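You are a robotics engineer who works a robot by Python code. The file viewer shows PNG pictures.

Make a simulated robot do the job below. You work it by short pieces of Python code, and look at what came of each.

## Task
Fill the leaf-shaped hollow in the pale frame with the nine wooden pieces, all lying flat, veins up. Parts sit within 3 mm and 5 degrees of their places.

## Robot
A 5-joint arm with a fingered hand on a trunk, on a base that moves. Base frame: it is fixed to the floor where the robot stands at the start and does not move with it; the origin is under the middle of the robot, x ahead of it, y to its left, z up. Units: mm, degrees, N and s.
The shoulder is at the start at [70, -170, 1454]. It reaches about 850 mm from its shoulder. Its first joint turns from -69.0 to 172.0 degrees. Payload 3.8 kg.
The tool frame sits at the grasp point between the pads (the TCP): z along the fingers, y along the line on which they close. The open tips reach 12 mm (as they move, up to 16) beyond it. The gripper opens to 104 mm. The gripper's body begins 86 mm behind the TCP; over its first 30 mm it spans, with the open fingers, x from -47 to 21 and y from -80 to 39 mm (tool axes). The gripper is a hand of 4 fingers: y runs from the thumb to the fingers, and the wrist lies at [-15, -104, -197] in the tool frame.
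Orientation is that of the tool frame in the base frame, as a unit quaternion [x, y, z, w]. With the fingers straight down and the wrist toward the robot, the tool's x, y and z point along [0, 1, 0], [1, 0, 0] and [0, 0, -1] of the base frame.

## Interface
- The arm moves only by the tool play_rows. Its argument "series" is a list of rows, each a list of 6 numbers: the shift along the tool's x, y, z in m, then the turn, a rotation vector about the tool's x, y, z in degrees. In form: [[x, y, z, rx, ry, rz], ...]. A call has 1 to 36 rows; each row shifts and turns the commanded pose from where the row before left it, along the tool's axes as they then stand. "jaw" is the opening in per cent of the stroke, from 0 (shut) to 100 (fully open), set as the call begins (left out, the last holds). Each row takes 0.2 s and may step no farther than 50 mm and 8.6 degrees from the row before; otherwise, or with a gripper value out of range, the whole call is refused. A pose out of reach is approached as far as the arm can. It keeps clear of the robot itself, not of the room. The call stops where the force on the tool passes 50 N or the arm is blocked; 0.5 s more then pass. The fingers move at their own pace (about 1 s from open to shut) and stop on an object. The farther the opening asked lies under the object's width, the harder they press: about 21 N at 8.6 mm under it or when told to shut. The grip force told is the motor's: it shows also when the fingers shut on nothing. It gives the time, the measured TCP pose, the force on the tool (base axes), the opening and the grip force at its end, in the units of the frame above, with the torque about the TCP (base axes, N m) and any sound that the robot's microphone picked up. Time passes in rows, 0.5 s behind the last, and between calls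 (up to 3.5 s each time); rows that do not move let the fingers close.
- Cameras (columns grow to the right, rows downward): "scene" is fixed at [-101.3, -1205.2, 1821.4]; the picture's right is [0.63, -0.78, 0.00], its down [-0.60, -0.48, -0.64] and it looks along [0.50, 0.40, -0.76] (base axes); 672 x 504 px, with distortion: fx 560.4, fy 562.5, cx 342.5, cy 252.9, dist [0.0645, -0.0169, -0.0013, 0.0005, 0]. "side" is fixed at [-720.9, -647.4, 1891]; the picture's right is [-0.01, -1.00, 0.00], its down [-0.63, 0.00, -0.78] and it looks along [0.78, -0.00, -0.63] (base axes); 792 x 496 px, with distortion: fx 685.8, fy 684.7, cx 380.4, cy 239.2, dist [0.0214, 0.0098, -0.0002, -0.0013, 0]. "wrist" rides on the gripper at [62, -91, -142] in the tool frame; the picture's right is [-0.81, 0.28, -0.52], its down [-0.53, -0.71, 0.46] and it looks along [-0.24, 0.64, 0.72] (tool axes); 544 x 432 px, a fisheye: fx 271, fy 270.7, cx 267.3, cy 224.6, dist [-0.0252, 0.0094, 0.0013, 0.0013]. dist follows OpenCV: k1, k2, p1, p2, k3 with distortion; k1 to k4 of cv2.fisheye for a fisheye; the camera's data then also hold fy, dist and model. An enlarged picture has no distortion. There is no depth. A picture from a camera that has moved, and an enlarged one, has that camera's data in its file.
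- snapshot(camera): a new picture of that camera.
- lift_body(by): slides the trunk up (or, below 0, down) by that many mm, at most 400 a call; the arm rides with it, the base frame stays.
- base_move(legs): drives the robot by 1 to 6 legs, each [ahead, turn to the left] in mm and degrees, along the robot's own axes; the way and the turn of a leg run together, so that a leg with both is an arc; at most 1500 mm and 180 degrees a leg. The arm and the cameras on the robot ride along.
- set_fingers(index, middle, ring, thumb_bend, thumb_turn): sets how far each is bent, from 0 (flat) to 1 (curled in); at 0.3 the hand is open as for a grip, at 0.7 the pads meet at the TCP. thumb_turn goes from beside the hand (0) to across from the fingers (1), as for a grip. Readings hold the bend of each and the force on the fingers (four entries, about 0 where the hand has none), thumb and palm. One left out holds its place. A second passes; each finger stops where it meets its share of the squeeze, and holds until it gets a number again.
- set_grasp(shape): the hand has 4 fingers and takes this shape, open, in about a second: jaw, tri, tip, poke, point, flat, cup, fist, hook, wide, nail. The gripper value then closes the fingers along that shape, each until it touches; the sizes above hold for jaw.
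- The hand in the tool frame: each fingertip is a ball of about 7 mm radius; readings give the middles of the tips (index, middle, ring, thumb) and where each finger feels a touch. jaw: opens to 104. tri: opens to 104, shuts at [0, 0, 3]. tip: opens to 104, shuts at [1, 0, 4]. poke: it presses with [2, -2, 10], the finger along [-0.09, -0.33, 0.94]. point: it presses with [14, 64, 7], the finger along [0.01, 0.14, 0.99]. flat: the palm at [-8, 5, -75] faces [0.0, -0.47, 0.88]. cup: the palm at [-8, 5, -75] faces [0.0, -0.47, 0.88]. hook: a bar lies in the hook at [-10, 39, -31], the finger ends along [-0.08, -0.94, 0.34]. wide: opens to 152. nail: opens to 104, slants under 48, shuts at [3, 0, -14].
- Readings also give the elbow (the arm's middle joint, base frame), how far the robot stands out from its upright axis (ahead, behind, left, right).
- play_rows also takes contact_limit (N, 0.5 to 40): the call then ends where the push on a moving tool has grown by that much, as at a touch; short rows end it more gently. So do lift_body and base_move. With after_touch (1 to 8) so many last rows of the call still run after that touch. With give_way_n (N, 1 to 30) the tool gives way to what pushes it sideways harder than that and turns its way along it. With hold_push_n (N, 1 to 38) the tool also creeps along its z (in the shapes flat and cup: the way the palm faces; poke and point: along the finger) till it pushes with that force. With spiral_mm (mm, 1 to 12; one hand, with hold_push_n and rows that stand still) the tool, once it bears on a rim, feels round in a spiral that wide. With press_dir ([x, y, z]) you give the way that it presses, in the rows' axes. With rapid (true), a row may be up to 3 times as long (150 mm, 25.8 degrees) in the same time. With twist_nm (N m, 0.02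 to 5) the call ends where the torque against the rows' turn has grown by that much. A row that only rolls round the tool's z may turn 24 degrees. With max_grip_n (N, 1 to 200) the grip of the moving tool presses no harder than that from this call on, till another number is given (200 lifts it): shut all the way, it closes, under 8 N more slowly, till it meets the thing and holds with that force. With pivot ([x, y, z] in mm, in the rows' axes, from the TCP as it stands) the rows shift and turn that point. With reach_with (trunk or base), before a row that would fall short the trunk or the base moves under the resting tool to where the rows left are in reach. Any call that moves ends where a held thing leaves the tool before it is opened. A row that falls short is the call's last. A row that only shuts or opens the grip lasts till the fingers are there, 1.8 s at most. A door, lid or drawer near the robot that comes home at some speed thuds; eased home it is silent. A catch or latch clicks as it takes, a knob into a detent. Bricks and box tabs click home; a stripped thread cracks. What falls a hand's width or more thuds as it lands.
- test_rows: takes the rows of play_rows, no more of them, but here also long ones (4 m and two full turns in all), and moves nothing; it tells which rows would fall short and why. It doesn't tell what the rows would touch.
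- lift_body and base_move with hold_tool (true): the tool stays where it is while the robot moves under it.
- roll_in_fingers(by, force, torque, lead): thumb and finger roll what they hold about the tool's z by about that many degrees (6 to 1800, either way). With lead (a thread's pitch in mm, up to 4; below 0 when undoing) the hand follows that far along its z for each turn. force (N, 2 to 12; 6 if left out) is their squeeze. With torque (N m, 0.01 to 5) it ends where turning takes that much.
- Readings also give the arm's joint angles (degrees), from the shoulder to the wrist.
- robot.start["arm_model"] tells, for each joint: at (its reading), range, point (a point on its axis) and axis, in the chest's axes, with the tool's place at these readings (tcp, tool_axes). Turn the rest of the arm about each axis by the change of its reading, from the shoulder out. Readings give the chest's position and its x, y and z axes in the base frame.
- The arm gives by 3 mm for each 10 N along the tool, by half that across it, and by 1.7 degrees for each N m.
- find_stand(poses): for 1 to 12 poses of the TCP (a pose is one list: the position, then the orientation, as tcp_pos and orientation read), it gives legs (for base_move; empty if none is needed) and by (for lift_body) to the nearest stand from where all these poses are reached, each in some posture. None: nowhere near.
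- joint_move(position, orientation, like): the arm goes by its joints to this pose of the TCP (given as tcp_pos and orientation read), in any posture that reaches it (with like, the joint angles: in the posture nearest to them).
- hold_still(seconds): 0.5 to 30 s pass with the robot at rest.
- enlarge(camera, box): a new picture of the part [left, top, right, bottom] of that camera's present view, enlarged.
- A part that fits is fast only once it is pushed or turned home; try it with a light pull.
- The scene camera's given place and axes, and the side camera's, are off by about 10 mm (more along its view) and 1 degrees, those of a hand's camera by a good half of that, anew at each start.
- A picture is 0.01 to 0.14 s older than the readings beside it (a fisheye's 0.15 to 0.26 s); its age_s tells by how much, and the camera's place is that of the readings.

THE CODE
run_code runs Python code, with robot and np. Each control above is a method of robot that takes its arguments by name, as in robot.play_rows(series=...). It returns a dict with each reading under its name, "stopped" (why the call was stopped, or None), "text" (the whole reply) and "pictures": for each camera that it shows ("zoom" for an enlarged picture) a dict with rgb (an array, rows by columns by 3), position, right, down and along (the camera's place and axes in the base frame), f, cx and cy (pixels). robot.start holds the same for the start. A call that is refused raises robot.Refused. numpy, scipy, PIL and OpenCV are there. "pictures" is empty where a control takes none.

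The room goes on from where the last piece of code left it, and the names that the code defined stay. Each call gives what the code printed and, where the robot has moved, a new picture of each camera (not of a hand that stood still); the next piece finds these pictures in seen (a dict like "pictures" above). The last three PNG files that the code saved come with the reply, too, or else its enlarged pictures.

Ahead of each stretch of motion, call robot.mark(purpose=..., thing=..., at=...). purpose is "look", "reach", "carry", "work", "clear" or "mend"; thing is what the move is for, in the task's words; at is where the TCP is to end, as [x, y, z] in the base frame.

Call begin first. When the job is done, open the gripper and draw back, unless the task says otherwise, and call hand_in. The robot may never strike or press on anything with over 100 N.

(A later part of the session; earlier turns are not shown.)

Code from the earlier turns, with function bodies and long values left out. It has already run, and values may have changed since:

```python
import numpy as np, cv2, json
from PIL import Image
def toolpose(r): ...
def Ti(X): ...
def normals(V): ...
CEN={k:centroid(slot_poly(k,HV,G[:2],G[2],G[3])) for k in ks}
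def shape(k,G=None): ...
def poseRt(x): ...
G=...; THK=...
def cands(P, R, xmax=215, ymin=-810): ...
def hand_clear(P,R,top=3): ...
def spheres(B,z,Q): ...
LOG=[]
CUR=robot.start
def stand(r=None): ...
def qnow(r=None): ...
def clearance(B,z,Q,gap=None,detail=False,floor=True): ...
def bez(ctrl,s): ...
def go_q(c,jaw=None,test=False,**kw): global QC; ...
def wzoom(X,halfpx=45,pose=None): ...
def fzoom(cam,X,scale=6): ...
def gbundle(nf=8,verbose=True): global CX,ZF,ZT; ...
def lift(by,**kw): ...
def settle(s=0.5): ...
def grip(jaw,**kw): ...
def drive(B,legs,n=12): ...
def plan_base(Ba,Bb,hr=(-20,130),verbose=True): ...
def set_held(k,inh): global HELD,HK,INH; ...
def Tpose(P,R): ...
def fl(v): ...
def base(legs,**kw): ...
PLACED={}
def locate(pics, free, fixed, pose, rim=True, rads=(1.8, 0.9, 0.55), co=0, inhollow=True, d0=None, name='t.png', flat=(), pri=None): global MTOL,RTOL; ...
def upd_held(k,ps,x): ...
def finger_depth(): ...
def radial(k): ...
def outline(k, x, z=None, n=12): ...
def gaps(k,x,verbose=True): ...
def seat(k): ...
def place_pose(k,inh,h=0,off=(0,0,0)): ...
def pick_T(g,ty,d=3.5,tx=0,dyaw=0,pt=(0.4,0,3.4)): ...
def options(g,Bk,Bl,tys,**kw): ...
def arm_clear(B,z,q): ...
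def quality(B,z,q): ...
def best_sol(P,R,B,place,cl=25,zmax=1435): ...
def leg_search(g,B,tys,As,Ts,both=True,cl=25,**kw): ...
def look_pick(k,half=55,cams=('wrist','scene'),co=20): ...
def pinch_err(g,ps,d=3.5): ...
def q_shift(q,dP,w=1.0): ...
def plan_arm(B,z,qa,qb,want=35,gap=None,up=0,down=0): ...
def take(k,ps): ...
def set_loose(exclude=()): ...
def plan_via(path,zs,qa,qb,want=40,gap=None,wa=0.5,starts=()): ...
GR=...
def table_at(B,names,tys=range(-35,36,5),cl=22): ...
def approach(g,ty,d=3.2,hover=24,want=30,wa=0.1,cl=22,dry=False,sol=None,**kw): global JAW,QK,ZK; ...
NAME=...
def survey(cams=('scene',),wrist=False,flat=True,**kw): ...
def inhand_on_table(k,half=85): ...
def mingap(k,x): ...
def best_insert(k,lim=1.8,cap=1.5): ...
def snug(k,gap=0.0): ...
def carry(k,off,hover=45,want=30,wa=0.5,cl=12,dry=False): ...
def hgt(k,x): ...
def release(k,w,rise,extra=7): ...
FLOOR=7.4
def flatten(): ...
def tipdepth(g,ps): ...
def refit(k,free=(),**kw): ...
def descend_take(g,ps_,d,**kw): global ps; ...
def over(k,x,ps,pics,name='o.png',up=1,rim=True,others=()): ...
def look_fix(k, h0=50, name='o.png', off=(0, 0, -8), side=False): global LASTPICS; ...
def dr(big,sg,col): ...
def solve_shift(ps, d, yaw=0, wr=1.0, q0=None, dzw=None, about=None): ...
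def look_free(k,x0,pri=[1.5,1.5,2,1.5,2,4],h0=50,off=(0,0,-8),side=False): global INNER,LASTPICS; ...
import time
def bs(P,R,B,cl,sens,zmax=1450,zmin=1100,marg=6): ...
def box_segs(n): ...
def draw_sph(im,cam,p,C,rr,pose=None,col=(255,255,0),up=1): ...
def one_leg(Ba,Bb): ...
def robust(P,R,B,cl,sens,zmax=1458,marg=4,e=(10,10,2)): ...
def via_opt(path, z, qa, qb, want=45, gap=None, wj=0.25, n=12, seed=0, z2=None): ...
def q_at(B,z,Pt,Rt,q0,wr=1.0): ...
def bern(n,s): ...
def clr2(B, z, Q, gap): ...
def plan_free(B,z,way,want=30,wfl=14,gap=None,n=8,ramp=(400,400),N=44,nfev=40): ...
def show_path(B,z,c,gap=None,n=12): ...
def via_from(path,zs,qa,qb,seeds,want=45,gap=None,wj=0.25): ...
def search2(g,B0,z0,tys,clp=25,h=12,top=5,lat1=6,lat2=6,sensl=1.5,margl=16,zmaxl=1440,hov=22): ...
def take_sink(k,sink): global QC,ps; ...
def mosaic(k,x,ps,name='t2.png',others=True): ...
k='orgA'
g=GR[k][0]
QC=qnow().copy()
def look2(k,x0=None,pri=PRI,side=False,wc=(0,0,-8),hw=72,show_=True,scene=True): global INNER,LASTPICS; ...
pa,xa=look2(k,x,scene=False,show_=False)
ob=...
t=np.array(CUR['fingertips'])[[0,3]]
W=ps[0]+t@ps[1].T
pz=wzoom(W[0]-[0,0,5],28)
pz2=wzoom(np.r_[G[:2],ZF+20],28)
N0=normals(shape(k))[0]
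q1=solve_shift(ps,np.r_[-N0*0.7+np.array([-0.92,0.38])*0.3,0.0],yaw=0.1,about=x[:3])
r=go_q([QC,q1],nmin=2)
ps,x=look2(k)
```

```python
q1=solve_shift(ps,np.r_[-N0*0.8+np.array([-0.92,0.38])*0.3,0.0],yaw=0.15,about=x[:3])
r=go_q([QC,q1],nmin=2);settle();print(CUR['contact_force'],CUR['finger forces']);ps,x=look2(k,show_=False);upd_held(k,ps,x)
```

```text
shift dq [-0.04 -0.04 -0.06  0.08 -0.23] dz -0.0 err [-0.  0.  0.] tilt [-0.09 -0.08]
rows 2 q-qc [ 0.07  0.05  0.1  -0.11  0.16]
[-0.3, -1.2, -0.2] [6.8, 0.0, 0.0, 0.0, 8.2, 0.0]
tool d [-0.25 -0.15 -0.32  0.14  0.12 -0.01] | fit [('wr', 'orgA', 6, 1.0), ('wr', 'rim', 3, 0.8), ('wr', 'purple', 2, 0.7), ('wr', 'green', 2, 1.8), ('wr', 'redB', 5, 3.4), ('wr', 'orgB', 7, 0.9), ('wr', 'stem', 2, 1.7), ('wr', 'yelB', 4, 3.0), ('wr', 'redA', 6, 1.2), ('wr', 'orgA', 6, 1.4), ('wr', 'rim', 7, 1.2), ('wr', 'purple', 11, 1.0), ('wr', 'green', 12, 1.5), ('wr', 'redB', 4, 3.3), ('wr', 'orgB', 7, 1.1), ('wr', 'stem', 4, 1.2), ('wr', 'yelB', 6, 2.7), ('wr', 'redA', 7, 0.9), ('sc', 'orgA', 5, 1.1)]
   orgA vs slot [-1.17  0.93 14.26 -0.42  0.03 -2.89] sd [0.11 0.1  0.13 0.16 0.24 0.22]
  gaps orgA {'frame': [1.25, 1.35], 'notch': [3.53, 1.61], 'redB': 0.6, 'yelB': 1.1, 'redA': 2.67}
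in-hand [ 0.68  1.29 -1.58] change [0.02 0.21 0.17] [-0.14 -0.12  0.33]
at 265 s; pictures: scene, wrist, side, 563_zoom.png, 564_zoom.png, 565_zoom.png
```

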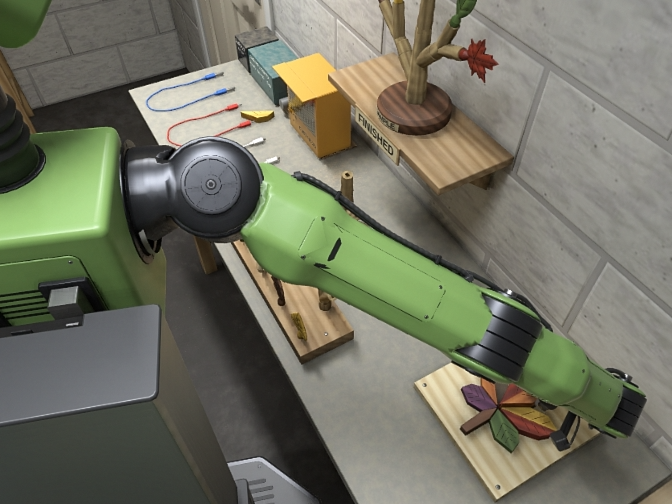

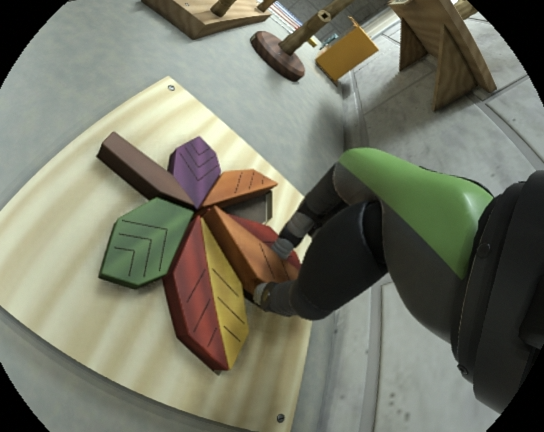

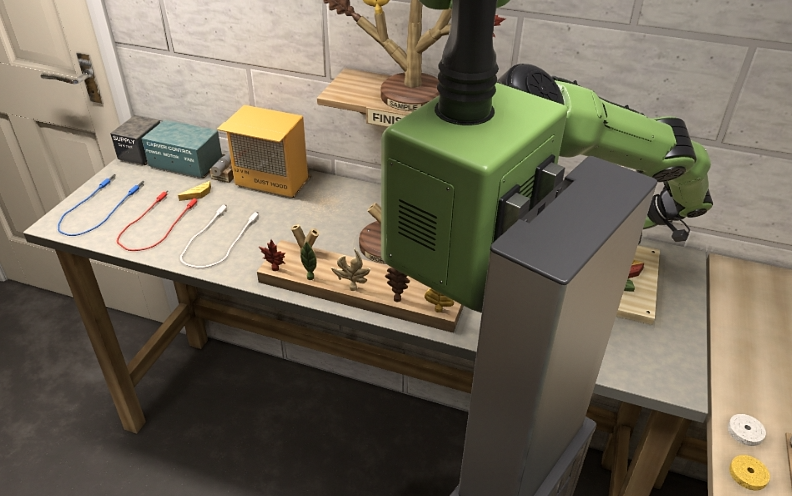

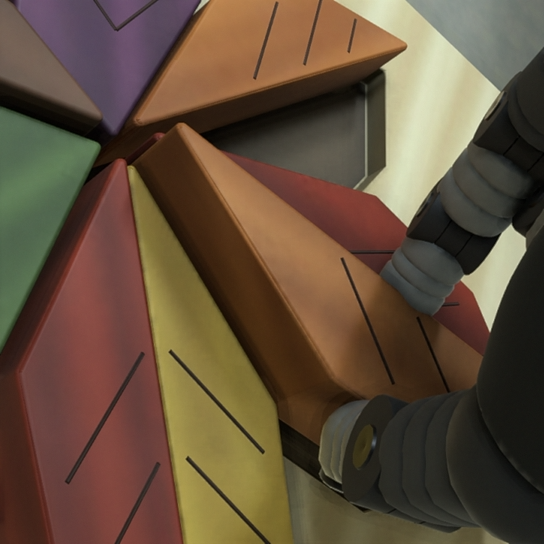

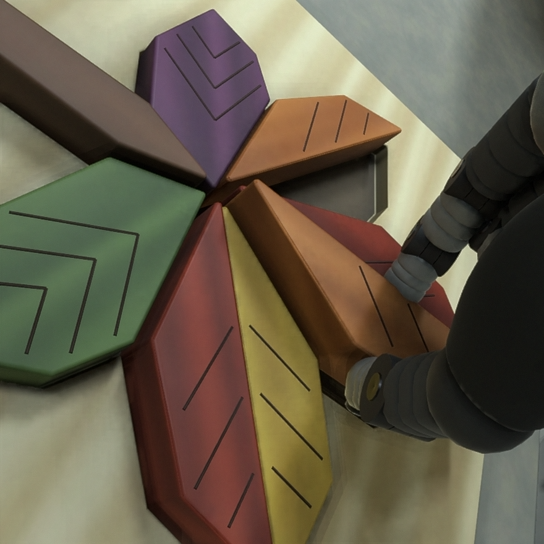

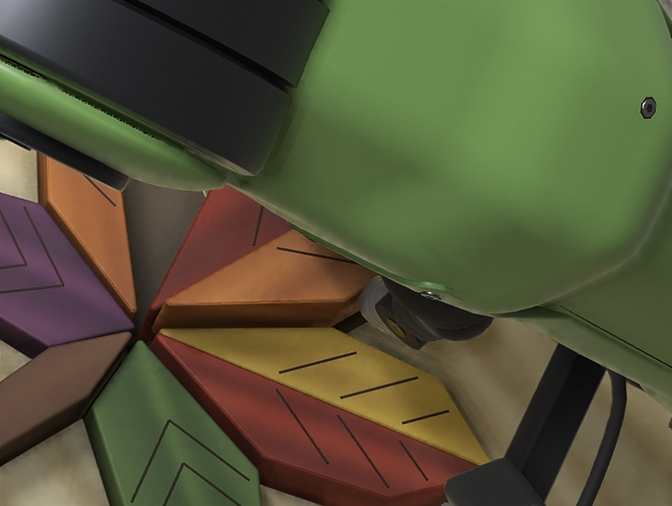

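```python
p3,ob=locate(LASTPICS,{a:PLACED[a] for a in('redB',)},{**{a:b for a,b in PLACED.items() if a!='redB'},k:x},toolpose(CUR),pri=[2,2,1,2,2,1],name=None);PLACED['redB']=ob['redB']
robot.mark(purpose='clear',thing=NAME[k],at=fl(np.array(CUR['tcp_pos'])+[0,0,55]));r=grip((g['w']+7)/1.04);set_held(None,None);settle()
ps,x=look2(k,seat(k)+[-0.2,0.9,0,-0.3,0,0],pri=[1.5,1.5,2,1.5,2,3])
R_,t_=poseRt(x);V=shape(k);print('bottom corner heights',(np.c_[V,np.full(len(V),-THK[k])]@R_.T+t_)[:,2]-(ZF-FLOOR))
```

```text
tool d [-0.25 -0.06 -0.29  0.12  0.02 -0.01] | fit [('wr', 'redB', 5, 0.5), ('wr', 'rim', 3, 1.3), ('wr', 'purple', 2, 0.7), ('wr', 'green', 2, 1.9), ('wr', 'orgB', 6, 0.8), ('wr', 'stem', 1, 2.3), ('wr', 'yelB', 4, 2.5), ('wr', 'redA', 4, 1.2), ('wr', 'orgA', 5, 1.3), ('wr', 'redB', 5, 0.9), ('wr', 'rim', 7, 1.3), ('wr', 'purple', 11, 1.0), ('wr', 'green', 10, 1.6), ('wr', 'orgB', 7, 1.1), ('wr', 'stem', 2, 1.6), ('wr', 'yelB', 6, 2.3), ('wr', 'redA', 4, 0.4), ('wr', 'orgA', 5, 1.6), ('sc', 'redB', 3, 0.4)]
   redB vs slot [ 0.    1.34  0.64  0.   -2.45  1.23] sd [0.33 0.15 0.19 0.16 0.38 0.29]
{'stopped': None, 'contact_force': [0.9, -0.1, -0.9], 'finger_gap': 32.1, 'grasp_force': 0.2, 'fingertips': [[-0.2, 23.0, 4.1], [-8.5, -4.3, -50.5], [-25.1, -5.8, -58.4], [-0.4, -23.7, 3.0]], 'finger forces': [0.0, 0.0, 0.0, 0.0, 0.1, 0.0]}
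tool d [-0.26  0.18  0.17 -0.05 -0.31  0.02] | fit [('wr', 'orgA', 5, 0.6), ('wr', 'rim', 4, 2.0), ('wr', 'purple', 1, 1.4), ('wr', 'green', 5, 1.7), ('wr', 'redB', 7, 3.4), ('wr', 'orgB', 8, 1.3), ('wr', 'stem', 2, 1.5), ('wr', 'yelB', 4, 2.5), ('wr', 'redA', 5, 1.1), ('wr', 'orgA', 5, 0.8), ('wr', 'rim', 7, 2.2), ('wr', 'purple', 11, 0.9), ('wr', 'green', 13, 1.5), ('wr', 'redB', 7, 3.4), ('wr', 'orgB', 9, 1.6), ('wr', 'stem', 4, 1.2), ('wr', 'yelB', 6, 2.3), ('wr', 'redA', 6, 0.9), ('sc', 'orgA', 4, 0.7)]
   orgA vs slot [-1.17  0.9   0.99 -0.78 -0.2  -0.27] sd [0.16 0.11 0.17 0.21 0.34 0.27]
  gaps orgA {'frame': [0.88, 0.71], 'notch': [4.5, 1.15], 'redB': 0.02, 'yelB': 0.39, 'redA': 2.06}
bottom corner heights [0.63 1.29 1.14 0.95]
at 267 s; pictures: scene, wrist, side, t2.png
```

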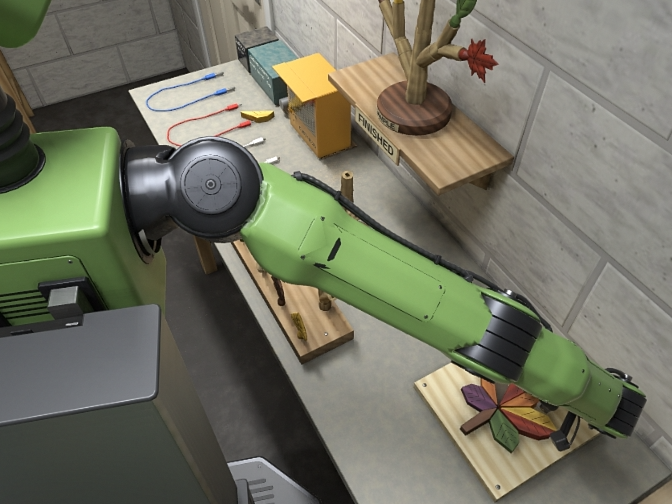

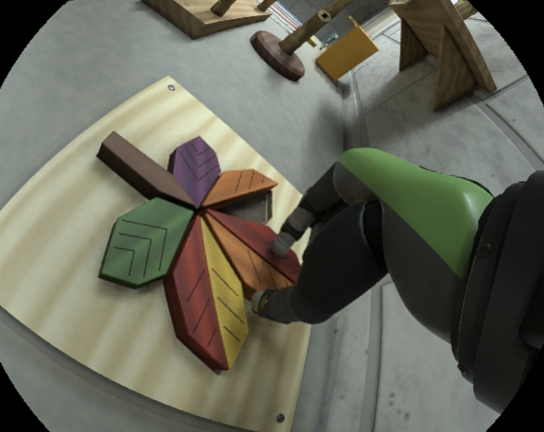

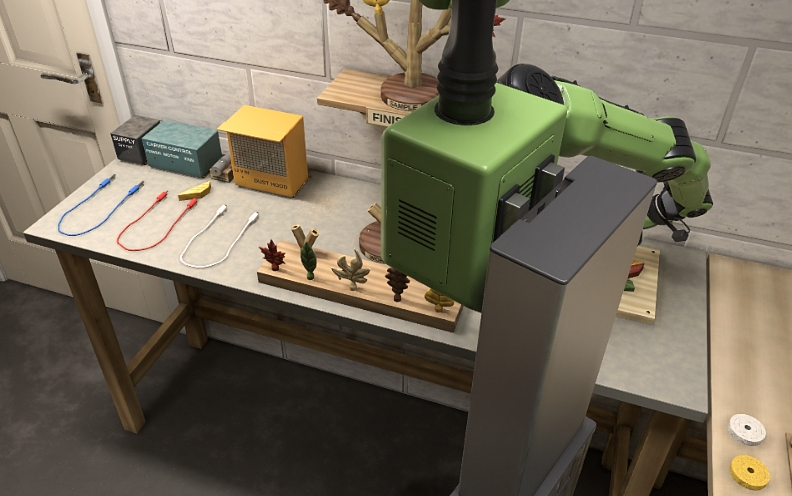

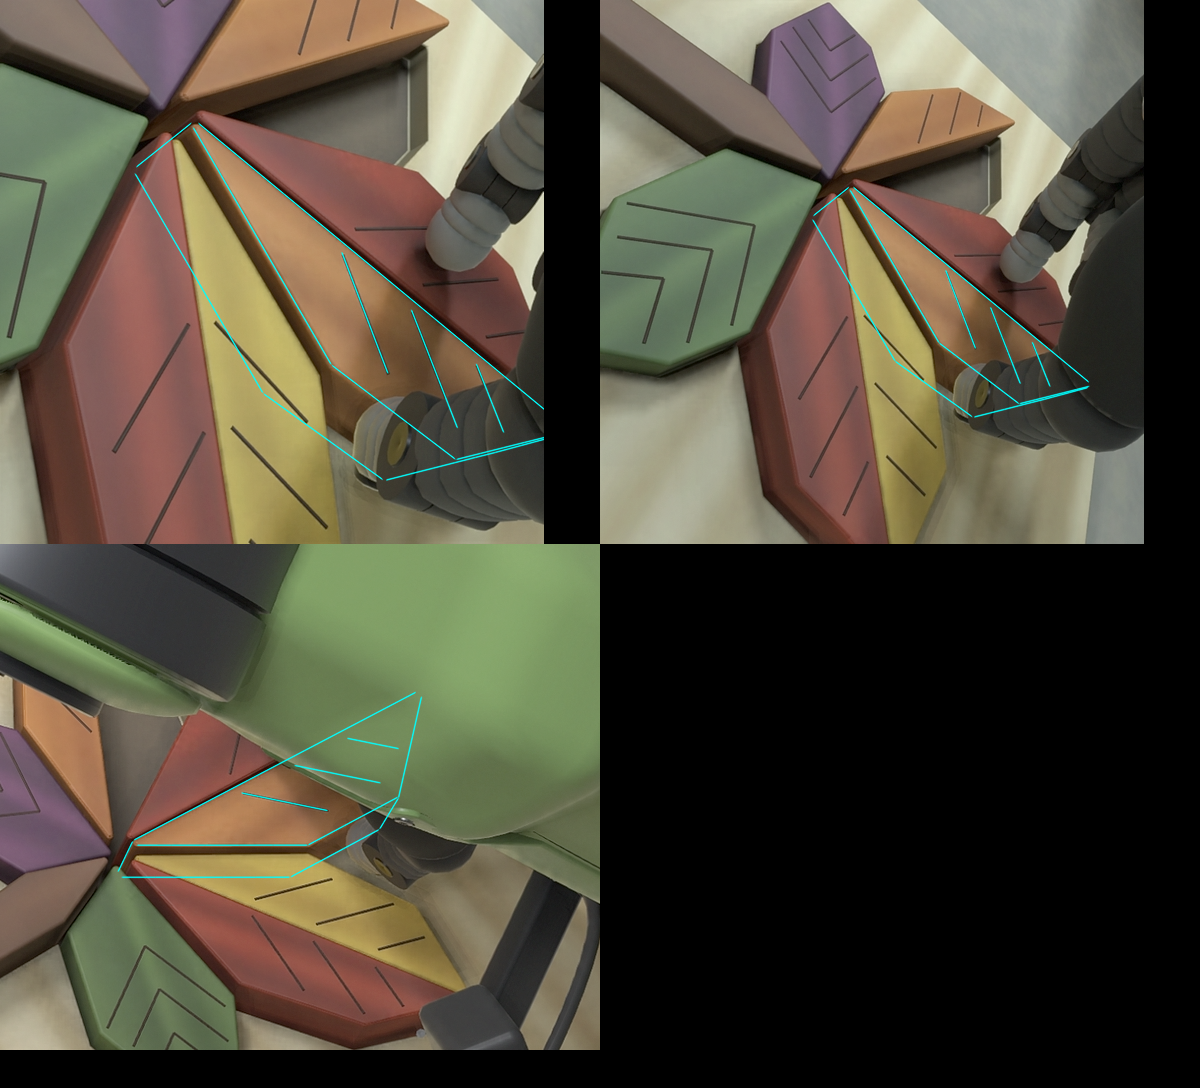

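```python
INNER=True
p3,ob=locate(LASTPICS,{'redB':seat('redB')+[0,0.5,0,0,0,0],k:x},{a:b for a,b in PLACED.items() if a!='redB'},toolpose(CUR),pri=[2,2,2,2,2,2],name=None)
INNER=False
PLACED.update(ob);flatten();gaps(k,PLACED[k]);gaps('redB',PLACED['redB']);gaps('yelA',seat('yelA'))
B0,z0=stand();print(B0,z0);k='yelA';set_loose(exclude=[k]);g=GR[k][0];gap=g['w']+12
for ty in (0,5,10,15,20,25):
    (P,R),inh=pick_T(g,ty);Pl,Rl=Tpose(*place_pose(k,inh,13))
    a=cands(P,R,xmax=285,ymin=-800);b=cands(Pl,Rl,xmax=285,ymin=-800)
    a=a[(a[:,9]>12)&(a[:,12]>22)&(a[:,10]<2.6)&(a[:,3]>1130)&(a[:,3]<1445)];b=b[(b[:,9]>12)&(b[:,12]>4)&(b[:,10]<1.6)&(b[:,3]>1150)&(b[:,3]<1445)]
    print(ty,hand_clear(P,R,3),hand_clear(P+[0,0,30],R,2),hand_clear(Pl,Rl,2),len(a),len(b));print('   pick',a[:,:4].min(0),a[:,:4].max(0));print('   place',b[:,:4].min(0),b[:,:4].max(0))
```

```text
tool d [-0.26 -0.05  0.08 -0.01 -0.09 -0.01] | fit [('wr', 'redB', 7, 0.8), ('wr', 'orgA', 5, 0.5), ('wr', 'rim', 4, 0.9), ('wr', 'purple', 1, 0.8), ('wr', 'green', 5, 1.5), ('wr', 'orgB', 8, 0.9), ('wr', 'stem', 2, 1.6), ('wr', 'yelB', 4, 3.1), ('wr', 'redA', 5, 0.9), ('wr', 'redB', 7, 1.1), ('wr', 'orgA', 6, 0.6), ('wr', 'rim', 6, 1.4), ('wr', 'purple', 11, 1.0), ('wr', 'green', 13, 1.5), ('wr', 'orgB', 7, 1.2), ('wr', 'stem', 4, 1.0), ('wr', 'yelB', 6, 2.6), ('wr', 'redA', 7, 0.9), ('sc', 'redB', 4, 0.9), ('sc', 'orgA', 4, 0.7)]
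   redB vs slot [-0.34  0.65  0.28 -0.29 -0.59  0.58] sd [0.23 0.1  0.15 0.11 0.29 0.2 ]
   orgA vs slot [-0.92  0.89  0.55 -0.75 -0.15 -0.01] sd [0.16 0.1  0.17 0.2  0.34 0.24]
  gaps orgA {'frame': [1.01, 0.84], 'notch': [4.36, 1.26], 'redB': 0.57, 'yelB': 0.54, 'redA': 2.19}
  gaps redB {'frame': [0.52, 0.21], 'notch': [3.76, 0.19], 'purple': 3.4, 'orgB': 2.51, 'yelB': 3.32, 'orgA': 0.57}
  gaps yelA {'frame': [0.66, 0.66], 'notch': [2.55, 0.7], 'purple': 2.62, 'redB': 0.06, 'orgB': 0.93, 'orgA': 2.15}
[ 250.38 -758.37   71.5 ] 1426.3
0 [(26, 'ctrl', 9), (45, 'handp', 10), (55, 'hood', 8)] [(34, 'ctrl', 9), (49, 'visor', 8)] [(35, 'p_redB', 11), (38, 'p_orgB', 10)] 764 287
   pick [  50.46 -191.01    7.3  1318.32] [ 284.67  726.18   67.31 1444.83]
   place [  41.48 -799.73    4.88 1373.64] [ 284.48 -364.92   82.5  1444.99]
5 [(32, 'ctrl', 9), (49, 'handp', 10), (62, 'hood', 8)] [(40, 'ctrl', 9), (53, 'visor', 8)] [(33, 'p_redB', 12), (36, 'p_orgA', 12)] 837 263
   pick [  33.94 -189.11    7.92 1303.35] [ 284.1   736.35   72.78 1444.92]
   place [  39.6  -799.37    7.87 1377.16] [ 284.71 -342.14   89.54 1444.99]
10 [(39, 'ctrl', 9), (53, 'handp', 10), (68, 'hood', 8)] [(45, 'ctrl', 9), (58, 'visor', 8)] [(29, 'p_redB', 12), (32, 'p_orgA', 12)] 916 331
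   pick [  17.88 -194.98    2.91 1299.73] [ 284.78  782.22   78.7  1444.81]
   place [  47.76 -799.73   13.79 1343.42] [ 284.94 -321.08   97.19 1444.83]
15 [(45, 'ctrl', 9), (57, 'handp', 10), (72, 'hood', 13)] [(49, 'ctrl', 10), (64, 'visor', 8)] [(26, 'p_redB', 12), (28, 'p_orgA', 12)] 1033 482
   pick [  -0.15 -187.87    1.28 1279.34] [ 284.92  793.05   82.87 1444.95]
   place [  62.99 -799.62   19.06 1304.01] [ 284.92 -312.75   98.48 1444.61]
20 [(51, 'ctrl', 9), (60, 'handp', 10), (76, 'hood', 13)] [(53, 'ctrl', 10), (68, 'handp', 10)] [(23, 'p_redB', 12), (24, 'p_orgA', 12)] 1222 993
   pick [ -17.45 -181.07   -0.94 1253.71] [ 284.5   820.61   86.8  1444.78]
   place [  62.89 -799.98    1.94 1165.71] [ 284.73 -315.38   88.71 1444.64]
25 [(56, 'ctrl', 10), (64, 'handp', 10), (79, 'hood', 13)] [(56, 'ctrl', 10), (70, 'handp', 10)] [(19, 'p_orgA', 12), (19, 'p_redB', 12)] 1395 1588
   pick [ -31.28 -140.66   -2.67 1229.77] [ 284.94  841.56   87.28 1444.99]
   place [  30.31 -798.86    2.8  1157.97] [ 284.92 -347.66   83.53 1443.78]
at 267 s; pictures: none, as the robot has not moved
```

```python
for ty in (8,12,16):
    (P,R),inh=pick_T(g,ty);Pl,Rl=Tpose(*place_pose(k,inh,13));print('ty',ty);t0=time.time()
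    rs=[]
    for xx in (120,160,200,240):
        for yy in (-160,-110,-60,0):
            for hh in range(44,84,4):
                B=np.array([xx,yy,hh],float);s=bs(P,R,B,25,2.6,zmax=1445,marg=10)
                if s is not None: rs.append((robust(P,R,B,22,3.5,zmax=1462,e=(10,10,1.5))[0],s))
    rs.sort(key=lambda r:(-r[0],r[1][1]+0.3*abs(r[1][2]-72)))
    for r in rs[:4]: print('  pick',r[0],r[1])
    rs=[]
    for xx in (180,220,260):
        for yy in (-560,-500,-440,-380):
            for hh in range(30,84,4):
                B=np.array([xx,yy,hh],float);s=bs(Pl,Rl,B,10,1.7,zmax=1445,marg=10)
                if s is not None: rs.append((robust(Pl,Rl,B,10,2.2,zmax=1455,e=(10,10,1.5))[0],s))
    rs.sort(key=lambda r:(-r[0],-r[1][1]+3*abs(r[1][2]-65)))
    for r in rs[:5]: print('  place',r[0],r[1])
```

```text
ty 8
  pick 7 [ 160.    -60.     64.   1400.49   33.45   27.31   36.63 -104.38  154.4    10.62    2.17   15.89   35.99]
  pick 6 [ 200.   -110.     68.   1431.78   35.56   24.1    28.14  -99.24  160.25   11.75    1.72   11.44   35.99]
  pick 6 [ 160.      0.     60.   1426.49   28.56   26.99   39.32 -101.15  152.48   13.85    1.85   15.16   35.99]
  pick 5 [ 120.    -60.     68.   1381.17   41.28   33.48   20.81  -96.94  150.48   18.06    1.98    9.32   35.99]
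  place 9 [ 220.   -380.     50.   1359.99  -53.16   64.36   29.69   22.44  131.08   12.84    1.68    6.03   30.81]
  place 9 [ 220.   -380.     46.   1355.71  -55.07   68.71   37.29   17.74  132.45   10.93    1.5     5.48   30.81]
  place 9 [ 260.   -380.     46.   1402.99  -49.15   61.37   36.07   16.46  123.36   16.85    1.45    6.42   30.81]
  place 9 [ 260.   -380.     42.   1392.25  -51.68   66.04   44.21   11.73  125.31   14.32    1.32    5.93   30.81]
  place 9 [ 180.   -440.     58.   1370.84  -54.34   61.75   29.42   19.02  136.07   11.66    1.65    6.17   30.81]
ty 12
  pick 8 [ 120.    -60.     68.   1377.8    35.66   33.07   31.39 -101.33  154.18   13.67    2.24   12.79   41.05]
  pick 8 [ 120.      0.     64.   1410.42   31.43   32.12   31.81  -96.39  152.8    18.61    1.83   11.24   41.05]
  pick 7 [ 160.    -60.     68.   1432.91   32.24   28.62   28.64  -95.64  158.96   13.04    1.62   10.16   41.05]
  pick 5 [ 160.   -110.     72.   1409.1    37.39   29.95   23.91  -97.    159.98   12.02    1.77    9.37   41.05]
  place 9 [ 220.   -380.     46.   1353.2   -50.85   66.79   31.92   23.9   131.06   15.15    1.64    5.9    28.16]
  place 9 [ 260.   -380.     46.   1400.53  -45.31   59.83   29.86   23.47  122.52   20.69    1.52    6.13   28.16]
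  place 9 [ 220.   -380.     42.   1346.03  -52.71   71.26   39.37   19.43  132.64   13.29    1.49    5.23   28.16]
  place 9 [ 260.   -380.     42.   1392.67  -47.74   63.94   38.82   18.08  124.     18.26    1.41    6.     28.16]
  place 9 [ 260.   -440.     70.   1392.64  150.71  135.62   28.6   -57.19  -58.4    11.38    1.68    9.03   28.16]
ty 16
  pick 7 [ 120.      0.     64.   1390.84   25.88   32.69   44.54 -103.06  156.13   11.94    2.09   15.88   46.03]
  pick 6 [ 160.      0.     64.   1432.15   20.91   28.86   46.94 -101.17  160.73   11.27    1.66   15.41   46.03]
  pick 5 [ 120.   -160.     80.   1334.3    42.52   38.9    21.97 -101.64  159.2    12.8     2.47   11.09   46.03]
  pick 5 [ 120.    -60.     72.   1407.16   34.28   34.37   23.58  -92.91  158.74   13.26    1.7     8.59   46.03]
  place 9 [ 220.   -380.     42.   1342.37  -48.91   69.42   34.62   25.27  131.64   17.09    1.62    5.78   25.4 ]
  place 9 [ 260.   -380.     42.   1389.49  -44.29   62.41   33.34   24.66  123.46   21.71    1.48    6.03   25.4 ]
  place 9 [ 220.   -380.     38.   1332.1   -50.67   74.06   41.81   21.09  133.44   15.33    1.48    5.03   25.4 ]
  place 9 [ 260.   -380.     38.   1378.51  -46.59   66.76   41.9    19.62  125.19   19.41    1.38    5.62   25.4 ]
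  place 9 [ 180.   -380.     34.   1268.49  -55.52   86.45   43.6    22.5   143.61   10.48    1.62    4.66   25.4 ]
at 267 s; pictures: none, as the robot has not moved
```

```python
ty=12;(P,R),inh=pick_T(g,ty);BK=np.array([140,-52,67.]);s=bs(P,R,BK,25,3,zmax=1460);print(s,robust(P,R,BK,22,3.5,zmax=1462,e=(10,10,1.5)))
XMAX=280;legs=plan_base(B0,BK);path=drive(B0,legs,12);print(path[::4].round())
for Bl in ([250,-385,44.],[180,-440,58.],[200,-410,52.]): plan_base(BK,np.array(Bl))
QC=qnow().copy();zc=1450;t0=time.time()
seeds=[np.array(q_,float) for q_ in ([-10,30,135,-100,70],[10,25,120,-100,110],[-25,45,135,-90,60])]
qv=via_from(path,zc,QC,s[4:9],seeds,want=60,gap=gap,wj=0.25);print(time.time()-t0)
```

```text
[ 140.    -52.     67.   1407.16   32.8    30.47   32.13  -99.2   156.37   15.63    1.91   12.04   41.05] (7, (1380, 1423))
legs [[160.6, 35.6], [410.9, -0.0], [158.9, -40.0]] cost 1222
[[ 250. -758.   71.]
 [ 262. -706.   83.]
 [ 263. -653.   95.]
 [ 252. -600.  107.]
 [ 212. -469.  107.]
 [ 172. -338.  107.]
 [ 132. -207.  107.]
 [ 122. -155.   94.]
 [ 125. -103.   80.]
 [ 140.  -52.   67.]]
legs [[-40.9, 43.7], [-313.3, -0.0], [-0.0, -66.7]] cost 1155
legs [[-73.5, 34.7], [-273.8, -0.0], [-49.8, -43.7]] cost 955
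legs [[-64.3, 36.4], [-292.2, -0.0], [-11.4, -51.4]] cost 1013
1557 [-37.7   53.28 138.   -66.78 106.38] tcp start [ 653.21 -528.64 1058.39] end [ 559.59  145.46 1058.39] [(60, 'b1', 27, 0), (60, 'leaves', 26, 7), (60, 'sample', 19, 8)]
1609 [ -16.66   32.48  138.   -102.73   73.2 ] tcp start [ 654.81 -533.65 1060.22] end [ 560.8   140.34 1060.22] [(60, 'b1', 27, 0), (60, 'leaves', 26, 8), (60, 'trunk', 28, 1)]
8.17487645149231
at 267 s; pictures: none, as the robot has not moved
```

```python
qv=np.array([-16.66,32.48,138.,-102.73,73.2])
robot.mark(purpose='clear',thing=NAME['orgA'],at=fl(Ti(spheres(B0,zc,qv)[2][0])))
lift(zc-z0);B0,z0=stand();QC=qnow().copy()
c1=plan_free(B0,z0,[QC,np.array([-58,66,70,20,45.]),np.array([-38,52,122,-65,62.]),qv],gap=gap,want=42,wfl=48,n=6,ramp=(0.7,0.6));show_path(B0,z0,c1,gap,12)
Q=bez(c1,np.linspace(0.12,1,50));assert clearance(B0,z0,Q,gap).min()>25
JAW=gap/1.04;r=go_q(c1,jaw=JAW);assert not r['stopped'];QC=qnow().copy();zz=stand()[1];cl_=clearance(path,zz,np.tile(QC,(len(path),1)),gap,True);print(zz,cl_);assert cl_[0][0]>45
robot.mark(purpose='reach',thing=NAME[k],at=fl(Ti(P)))
base(legs);settle();B1,z1=stand()
for ty_ in (6,9,12,15,18): print(ty_,bs(*pick_T(g,ty_)[0],B1,15,4,zmax=1470))
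```

```text
lift 23.7 stopped None tcp [461.3, -1188.7, 921.6] F [0.6, -0.2, -0.4] chest z 1450.7 q-qc [-0.1 -0.1  0.   0.1  0. ]
free path: len 535 [('p_redB', 20, 0), ('p_yelB', 24, 0), ('p_orgA', 26, 0), ('p_redA', 35, 0), ('b1', 41, 72)] floor 48
    [ 860. -942.  922.] [-52.  55.  34.  61.  35.] p_redB 20 floor 37
    [ 867. -904.  938.] [-58.  62.  45.  55.  40.] p_redB 36 floor 54
    [ 865. -850.  938.] [-61.  68.  56.  46.  44.] wall 42 floor 53
    [ 855. -794.  932.] [-62.  73.  67.  33.  48.] p_orgB 43 floor 50
    [ 838. -742.  927.] [-61.  75.  78.  19.  52.] p_orgB 68 floor 54
    [ 819. -696.  927.] [-58.  74.  89.   3.  55.] shelf 83 floor 58
    [ 799. -657.  935.] [-54.  71.  99. -15.  58.] shelf 61 floor 67
    [ 777. -625.  952.] [-48.  67. 109. -33.  61.] shelf 63 floor 85
    [ 752. -597.  976.] [-42.  60. 118. -51.  64.] tr 56 floor 109
    [ 725. -573. 1004.] [-34.  51. 126. -69.  67.] tr 44 floor 137
    [ 692. -552. 1034.] [-26.  42. 133. -86.  70.] b1 41 floor 167
    [ 655. -532. 1061.] [ -17.   32.  138. -103.   73.] b1 62 floor 194
rows 22 q-qc [-0.14 -0.08 -0.8   0.83 -0.2 ]
1450.8 [(57, 'leaves', 26, 8), (58, 'b1', 27, 0), (58, 'trunk', 28, 1)]
base: stopped None stand [133.25 -60.95  67.31] 1451.6 gap 37.6 clock 279.5 q-qc [-0.1  0.1  0.1  0.   0.1]
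6 None
9 [ 132.91  -61.19   67.33 1395.44   38.28   31.44   24.8   -97.72  152.95   17.28    1.94   10.07   37.26]
12 [ 132.91  -61.19   67.33 1387.92   33.83   31.37   34.05 -102.15  155.59   12.85    2.18   13.66   41.05]
15 [ 132.91  -61.19   67.33 1368.57   29.73   31.94   44.48 -108.13  157.75    6.87    2.58   18.95   44.79]
18 None
at 280 s; pictures: scene, wrist, side
```

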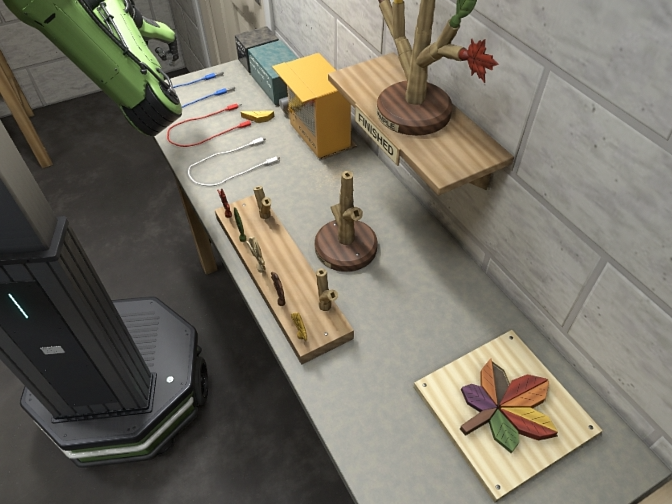

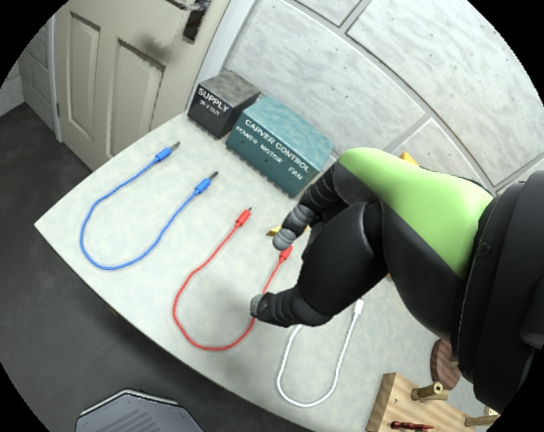

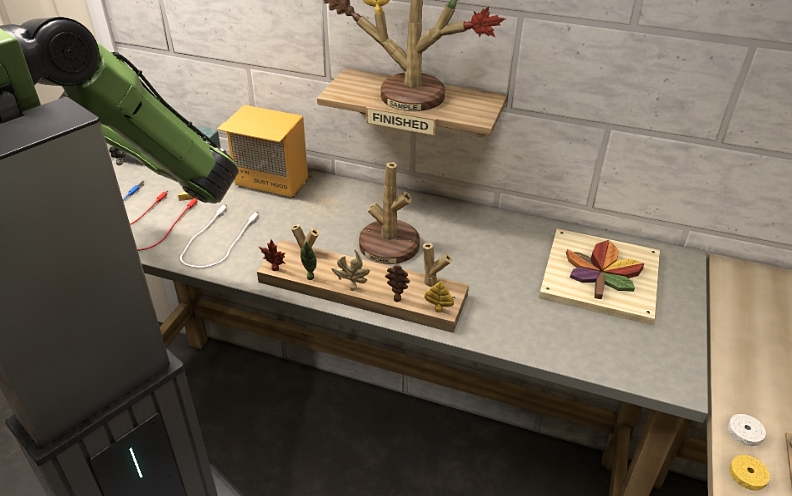

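```python
X=np.r_[G[:2],ZF+10]+np.r_[10,-5,0];pics=[(c_,fzoom(c_,X,5.5)) for c_ in('scene','side')]
INNER=True
p2,ob=locate(pics,dict(PLACED),{},toolpose(CUR),pri=[2,2,2,2,2,2],name=None)
INNER=False
survey(('scene','side'),name=None);flatten()
print(best_insert('yelA'))
Image.fromarray(np.hstack([cv2.resize(p_['rgb'][:495],None,fx=1.35,fy=1.35,interpolation=cv2.INTER_CUBIC) for c_,p_ in pics])).save('s.png')
```

```text
tool d [0. 0. 0. 0. 0. 0.] | fit [('sc', 'purple', 12, 0.5), ('sc', 'green', 13, 0.4), ('sc', 'redB', 8, 0.6), ('sc', 'orgB', 8, 0.6), ('sc', 'stem', 5, 0.7), ('sc', 'yelB', 6, 0.8), ('sc', 'redA', 9, 0.5), ('sc', 'orgA', 8, 1.1), ('si', 'purple', 13, 0.6), ('si', 'green', 12, 0.6), ('si', 'redB', 9, 0.6), ('si', 'orgB', 7, 0.8), ('si', 'stem', 6, 1.3), ('si', 'yelB', 6, 0.7), ('si', 'redA', 7, 0.6), ('si', 'orgA', 9, 0.8)]
   purple vs slot [ 0.39  0.38 -0.12  0.99 -0.38 -0.28] sd [0.08 0.04 0.11 0.18 0.26 0.25]
   green vs slot [-0.6  -0.4   0.03  0.38  0.09 -0.61] sd [0.07 0.04 0.08 0.14 0.19 0.25]
   redB vs slot [-0.34  0.64 -0.17 -0.18  0.22 -0.07] sd [0.11 0.04 0.1  0.06 0.27 0.2 ]
   orgB vs slot [-0.11  0.03 -0.04  0.44  0.07 -0.63] sd [0.11 0.09 0.12 0.13 0.38 0.33]
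   stem vs slot [-0.2   0.44  0.17  0.17 -0.11 -0.61] sd [0.22 0.1  0.23 0.1  0.78 0.41]
   yelB vs slot [ 0.02  0.42 -0.29  0.18  0.9  -0.13] sd [0.17 0.08 0.27 0.24 0.35 0.53]
   redA vs slot [ 1.07  0.84  0.09 -0.05 -0.2   0.31] sd [0.12 0.12 0.13 0.21 0.26 0.39]
   orgA vs slot [-0.25  0.53 -0.1  -0.47  0.11  0.2 ] sd [0.14 0.08 0.17 0.09 0.28 0.17]
tool d [0. 0. 0. 0. 0. 0.] | fit [('sc', 'purple', 10, 0.4), ('sc', 'green', 11, 0.7), ('sc', 'redB', 7, 0.5), ('sc', 'orgB', 6, 0.7), ('sc', 'stem', 5, 1.4), ('sc', 'yelB', 6, 1.1), ('sc', 'redA', 4, 0.3), ('sc', 'orgA', 7, 1.1), ('si', 'purple', 10, 0.5), ('si', 'green', 10, 0.6), ('si', 'redB', 8, 0.5), ('si', 'orgB', 5, 1.0), ('si', 'stem', 4, 1.6), ('si', 'yelB', 6, 1.3), ('si', 'redA', 5, 0.4), ('si', 'orgA', 7, 1.3)]
   purple vs slot [ 0.37  0.35 -0.01  1.27 -0.    0.  ] sd [0.05 0.04 0.04 0.11 0.03 0.03]
   green vs slot [-0.5  -0.39  0.02  0.15  0.   -0.01] sd [0.05 0.03 0.04 0.1  0.03 0.03]
   redB vs slot [-0.44  0.68 -0.02 -0.25  0.    0.  ] sd [0.08 0.03 0.04 0.07 0.03 0.03]
   orgB vs slot [-0.07  0.12 -0.    0.28  0.   -0.01] sd [0.06 0.07 0.05 0.09 0.03 0.03]
   stem vs slot [ 0.59  0.13  0.    0.05 -0.    0.  ] sd [0.15 0.06 0.05 0.09 0.03 0.03]
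   yelB vs slot [-0.25  0.57 -0.03 -0.19  0.01 -0.  ] sd [0.07 0.06 0.05 0.08 0.03 0.03]
   redA vs slot [ 1.1   0.73  0.01  0.08 -0.    0.  ] sd [0.07 0.09 0.05 0.12 0.03 0.03]
   orgA vs slot [-0.38  0.71 -0.01 -0.69 -0.    0.01] sd [0.07 0.06 0.05 0.07 0.03 0.03]
  gaps purple {'frame': [0.82, 0.2, 0.15, 0.15], 'notch': [1.45, 0.54], 'redB': 3.33, 'orgB': 0.31, 'stem': 1.03}
  gaps green {'frame': [0.4, 0.19, 0.18, 0.22], 'notch': [0.85, 0.71], 'stem': 1.54, 'redA': 2.21}
  gaps redB {'frame': [0.52, 0.23], 'notch': [3.86, 0.22], 'purple': 3.33, 'orgB': 2.47, 'orgA': 0.54}
  gaps orgB {'frame': [0.34, 0.42], 'notch': [3.32, 0.62], 'purple': 0.31, 'redB': 2.47}
  gaps stem {'frame': [0.96, 1.16, 0.35], 'notch': [1.02, 0.36], 'purple': 1.03, 'green': 1.54}
  gaps yelB {'frame': [1.08, 0.79], 'notch': [3.46, 0.78], 'redA': -0.53, 'orgA': 1.06}
  gaps redA {'frame': [1.92, 1.92], 'notch': [3.7, 1.92], 'green': 2.21, 'yelB': -0.53, 'orgA': 2.69}
  gaps orgA {'frame': [0.9, 0.89], 'notch': [3.81, 1.29], 'redB': 0.54, 'yelB': 1.06, 'redA': 2.69}
insert at [-0.25  0.67  0.26]  gaps yelA {'frame': [0.98, 1.02], 'notch': [2.18, 1.37], 'purple': 2.31, 'redB': 0.54, 'orgB': 0.48, 'orgA': 2.81}
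[-0.25  0.67  0.26]
at 280 s; pictures: s.png
```

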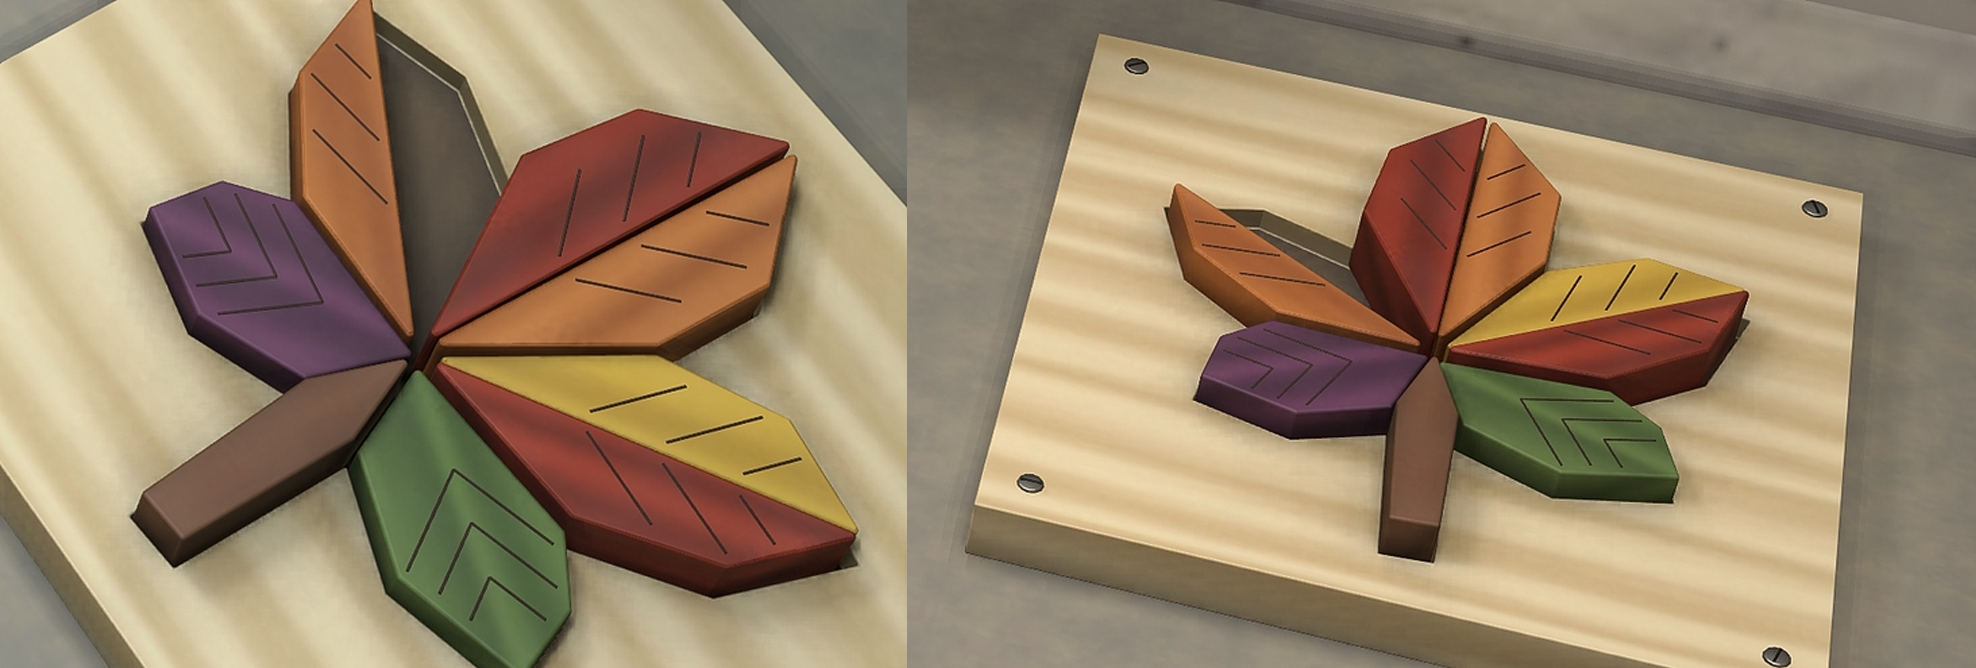

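```python
k='yelA';g=GR[k][0];u=(g['a']-g['b'])/g['w'];O=outline('redB',PLACED['redB'])
for e in (4.5,9,11): print(e,'index centre to redB',np.linalg.norm(O-(CEN[k]+g['a']+u*e),axis=1).min().round(1))
print('skew',g['skew'],normals(shape(k)),u)
ty=10;(P,R),inh=pick_T(g,ty);set_loose(exclude=[k]);s=bs(P,R,B1,15,4,zmax=1470);print(s);qk,zk=s[4:9],s[3];QC=qnow().copy()
c2=plan_free(B1,z1,[QC,(QC+qk)/2+[0,0,4,0,0],qk],gap=gap,want=45,wfl=45,n=6);show_path(B1,z1,c2,gap,8)
print([clearance(B1,zk+h_,qk[None],gap,True)[:3] for h_ in (0,25,57)])
go_q(c2);settle();ps=look_pick(k,half=75);pinch_err(g,ps)
```

```text
4.5 index centre to redB 11.0
9 index centre to redB 9.7
11 index centre to redB 9.0
skew 7.092288847027365 [[-0.59  0.8 ]
 [ 1.   -0.05]
 [ 0.77 -0.63]
 [ 0.11 -0.99]] [ 0.69 -0.72]
[ 132.91  -61.19   67.33 1394.08   36.78   31.35   27.73  -99.03  153.87   15.97    2.     11.08   38.52]
free path: len 269 [('visor', 45, 79), ('ctrl', 45, 79), ('handp', 52, 79), ('hood', 66, 79), ('wall', 101, 79)] floor 62
    [ 555.  133. 1058.] [ -17.   33.  137. -102.   73.] leaves 141 floor 191
    [ 596.  133. 1028.] [ -11.   32.  125. -106.   84.] leaves 140 floor 159
    [ 636.  130. 1000.] [  -4.   31.  112. -109.   95.] leaves 148 floor 131
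    [673. 126. 975.] [   3.   31.   97. -111.  106.] visor 115 floor 107
    [707. 120. 955.] [  11.   30.   81. -111.  118.] visor 91 floor 87
    [736. 111. 940.] [  19.   30.   64. -109.  129.] visor 73 floor 74
    [759. 100. 931.] [  28.   30.   46. -106.  142.] visor 57 floor 65
    [777.  87. 928.] [ 37.  31.  28. -99. 154.] visor 45 floor 62
[[(4, 'table', 27, 0), (39, 'ctrl', 9, 0), (49, 'handp', 27, 0)], [(29, 'table', 27, 0), (43, 'ctrl', 9, 0), (49, 'handp', 27, 0)], [(45, 'ctrl', 29, 0), (45, 'visor', 8, 0), (52, 'handp', 27, 0)]]
rows 19 q-qc [ 0.12 -0.05 -0.23  0.03 -0.27]
tool d [-0.1   0.66 -0.39 -0.03 -0.23 -0.21] | fit [('wr', 'yelA', 8, 1.1)]
tips in grip frame (x along, y across, z below top): [[0.9, 27.1, -52.0], [-0.2, -27.0, -54.3]] half width 13.5
at 285 s; pictures: scene, wrist, side, t.png
```

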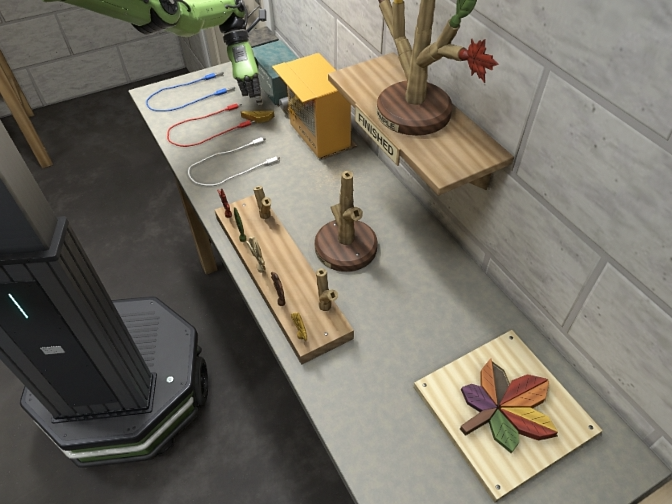

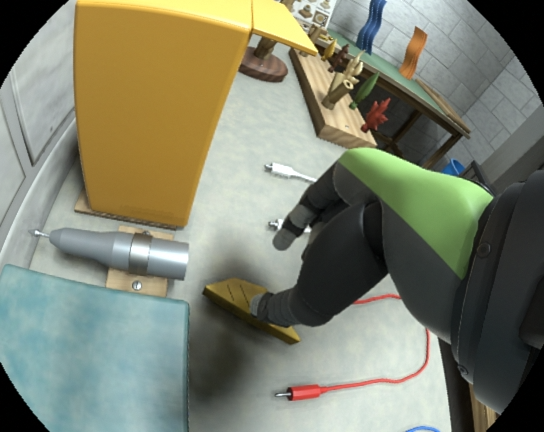

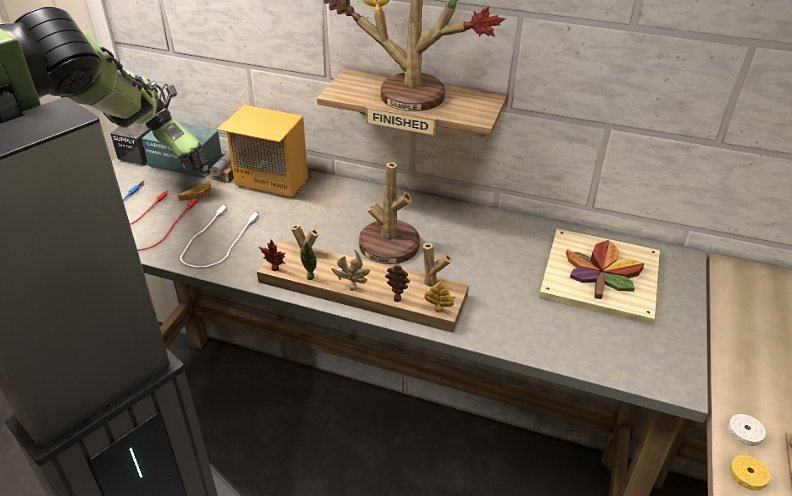

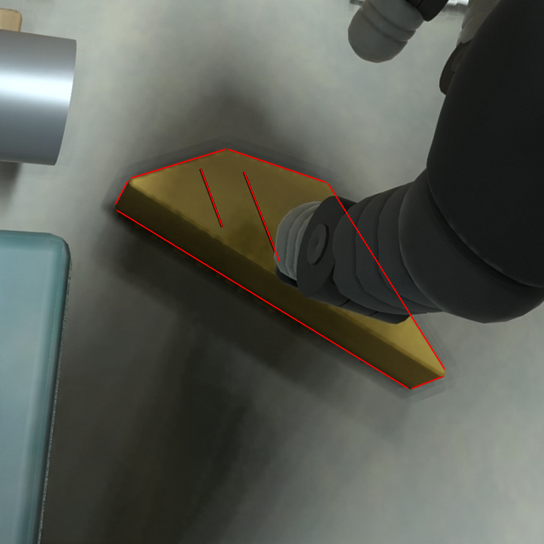

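```python
r=lift(-(3.5-tipdepth(g,ps)));assert not r['stopped'];settle();ps=look_pick(k,half=75,co=0);pinch_err(g,ps);dd=tipdepth(g,ps);print(dd)
assert 1.0<dd<6.5
take_sink(k,float(np.clip(3.9-dd,-1.5,2.5)) if abs(3.9-dd)>0.5 else 0.0)
```

```text
lift -56.7 stopped None tcp [756.2, -201.0, 871.6] F [0.7, 0.8, -0.4] chest z 1395.9 q-qc [ 0.02  0.05 -0.03  0.03 -0.37]
tool d [ 1.03  0.44 -0.03 -0.06 -0.16 -0.08] | fit [('wr', 'yelA', 9, 1.0)]
tips in grip frame (x along, y across, z below top): [[1.8, 27.2, 4.0], [0.5, -26.9, 1.8]] half width 13.5
2.8872393542123973
tool d [ 0.02  0.01 -0.28  0.04 -0.08 -0.  ] | fit [('wr', 'yelA', 9, 1.0), ('wr', 'yelA', 6, 0.7)]
   yelA pose [ 752.49 -193.37  870.56  -84.14   -0.      0.  ] sd [0.61 0.6  0.05 0.18 0.03 0.03]
in-hand [-7.95 -2.38 -2.23] change [-0.44  1.19 -0.37] [ 0.01 -0.04 -0.58]
fingers in piece frame [[22.1, -8.6, -5.0], [-4.1, 17.3, -3.9]]
{'finger_gap': 23.5, 'grasp_force': 7.5, 'finger forces': [7.2, 0.1, 0.0, 0.0, 7.1, 0.0], 'touch': [[-0.1, 14.1, 4.2], None, None, [-0.9, -12.9, 3.4]], 'contact_force': [0.2, -0.4, 0.7]}
at 289 s; pictures: scene, wrist, side, t.png, h.png
```

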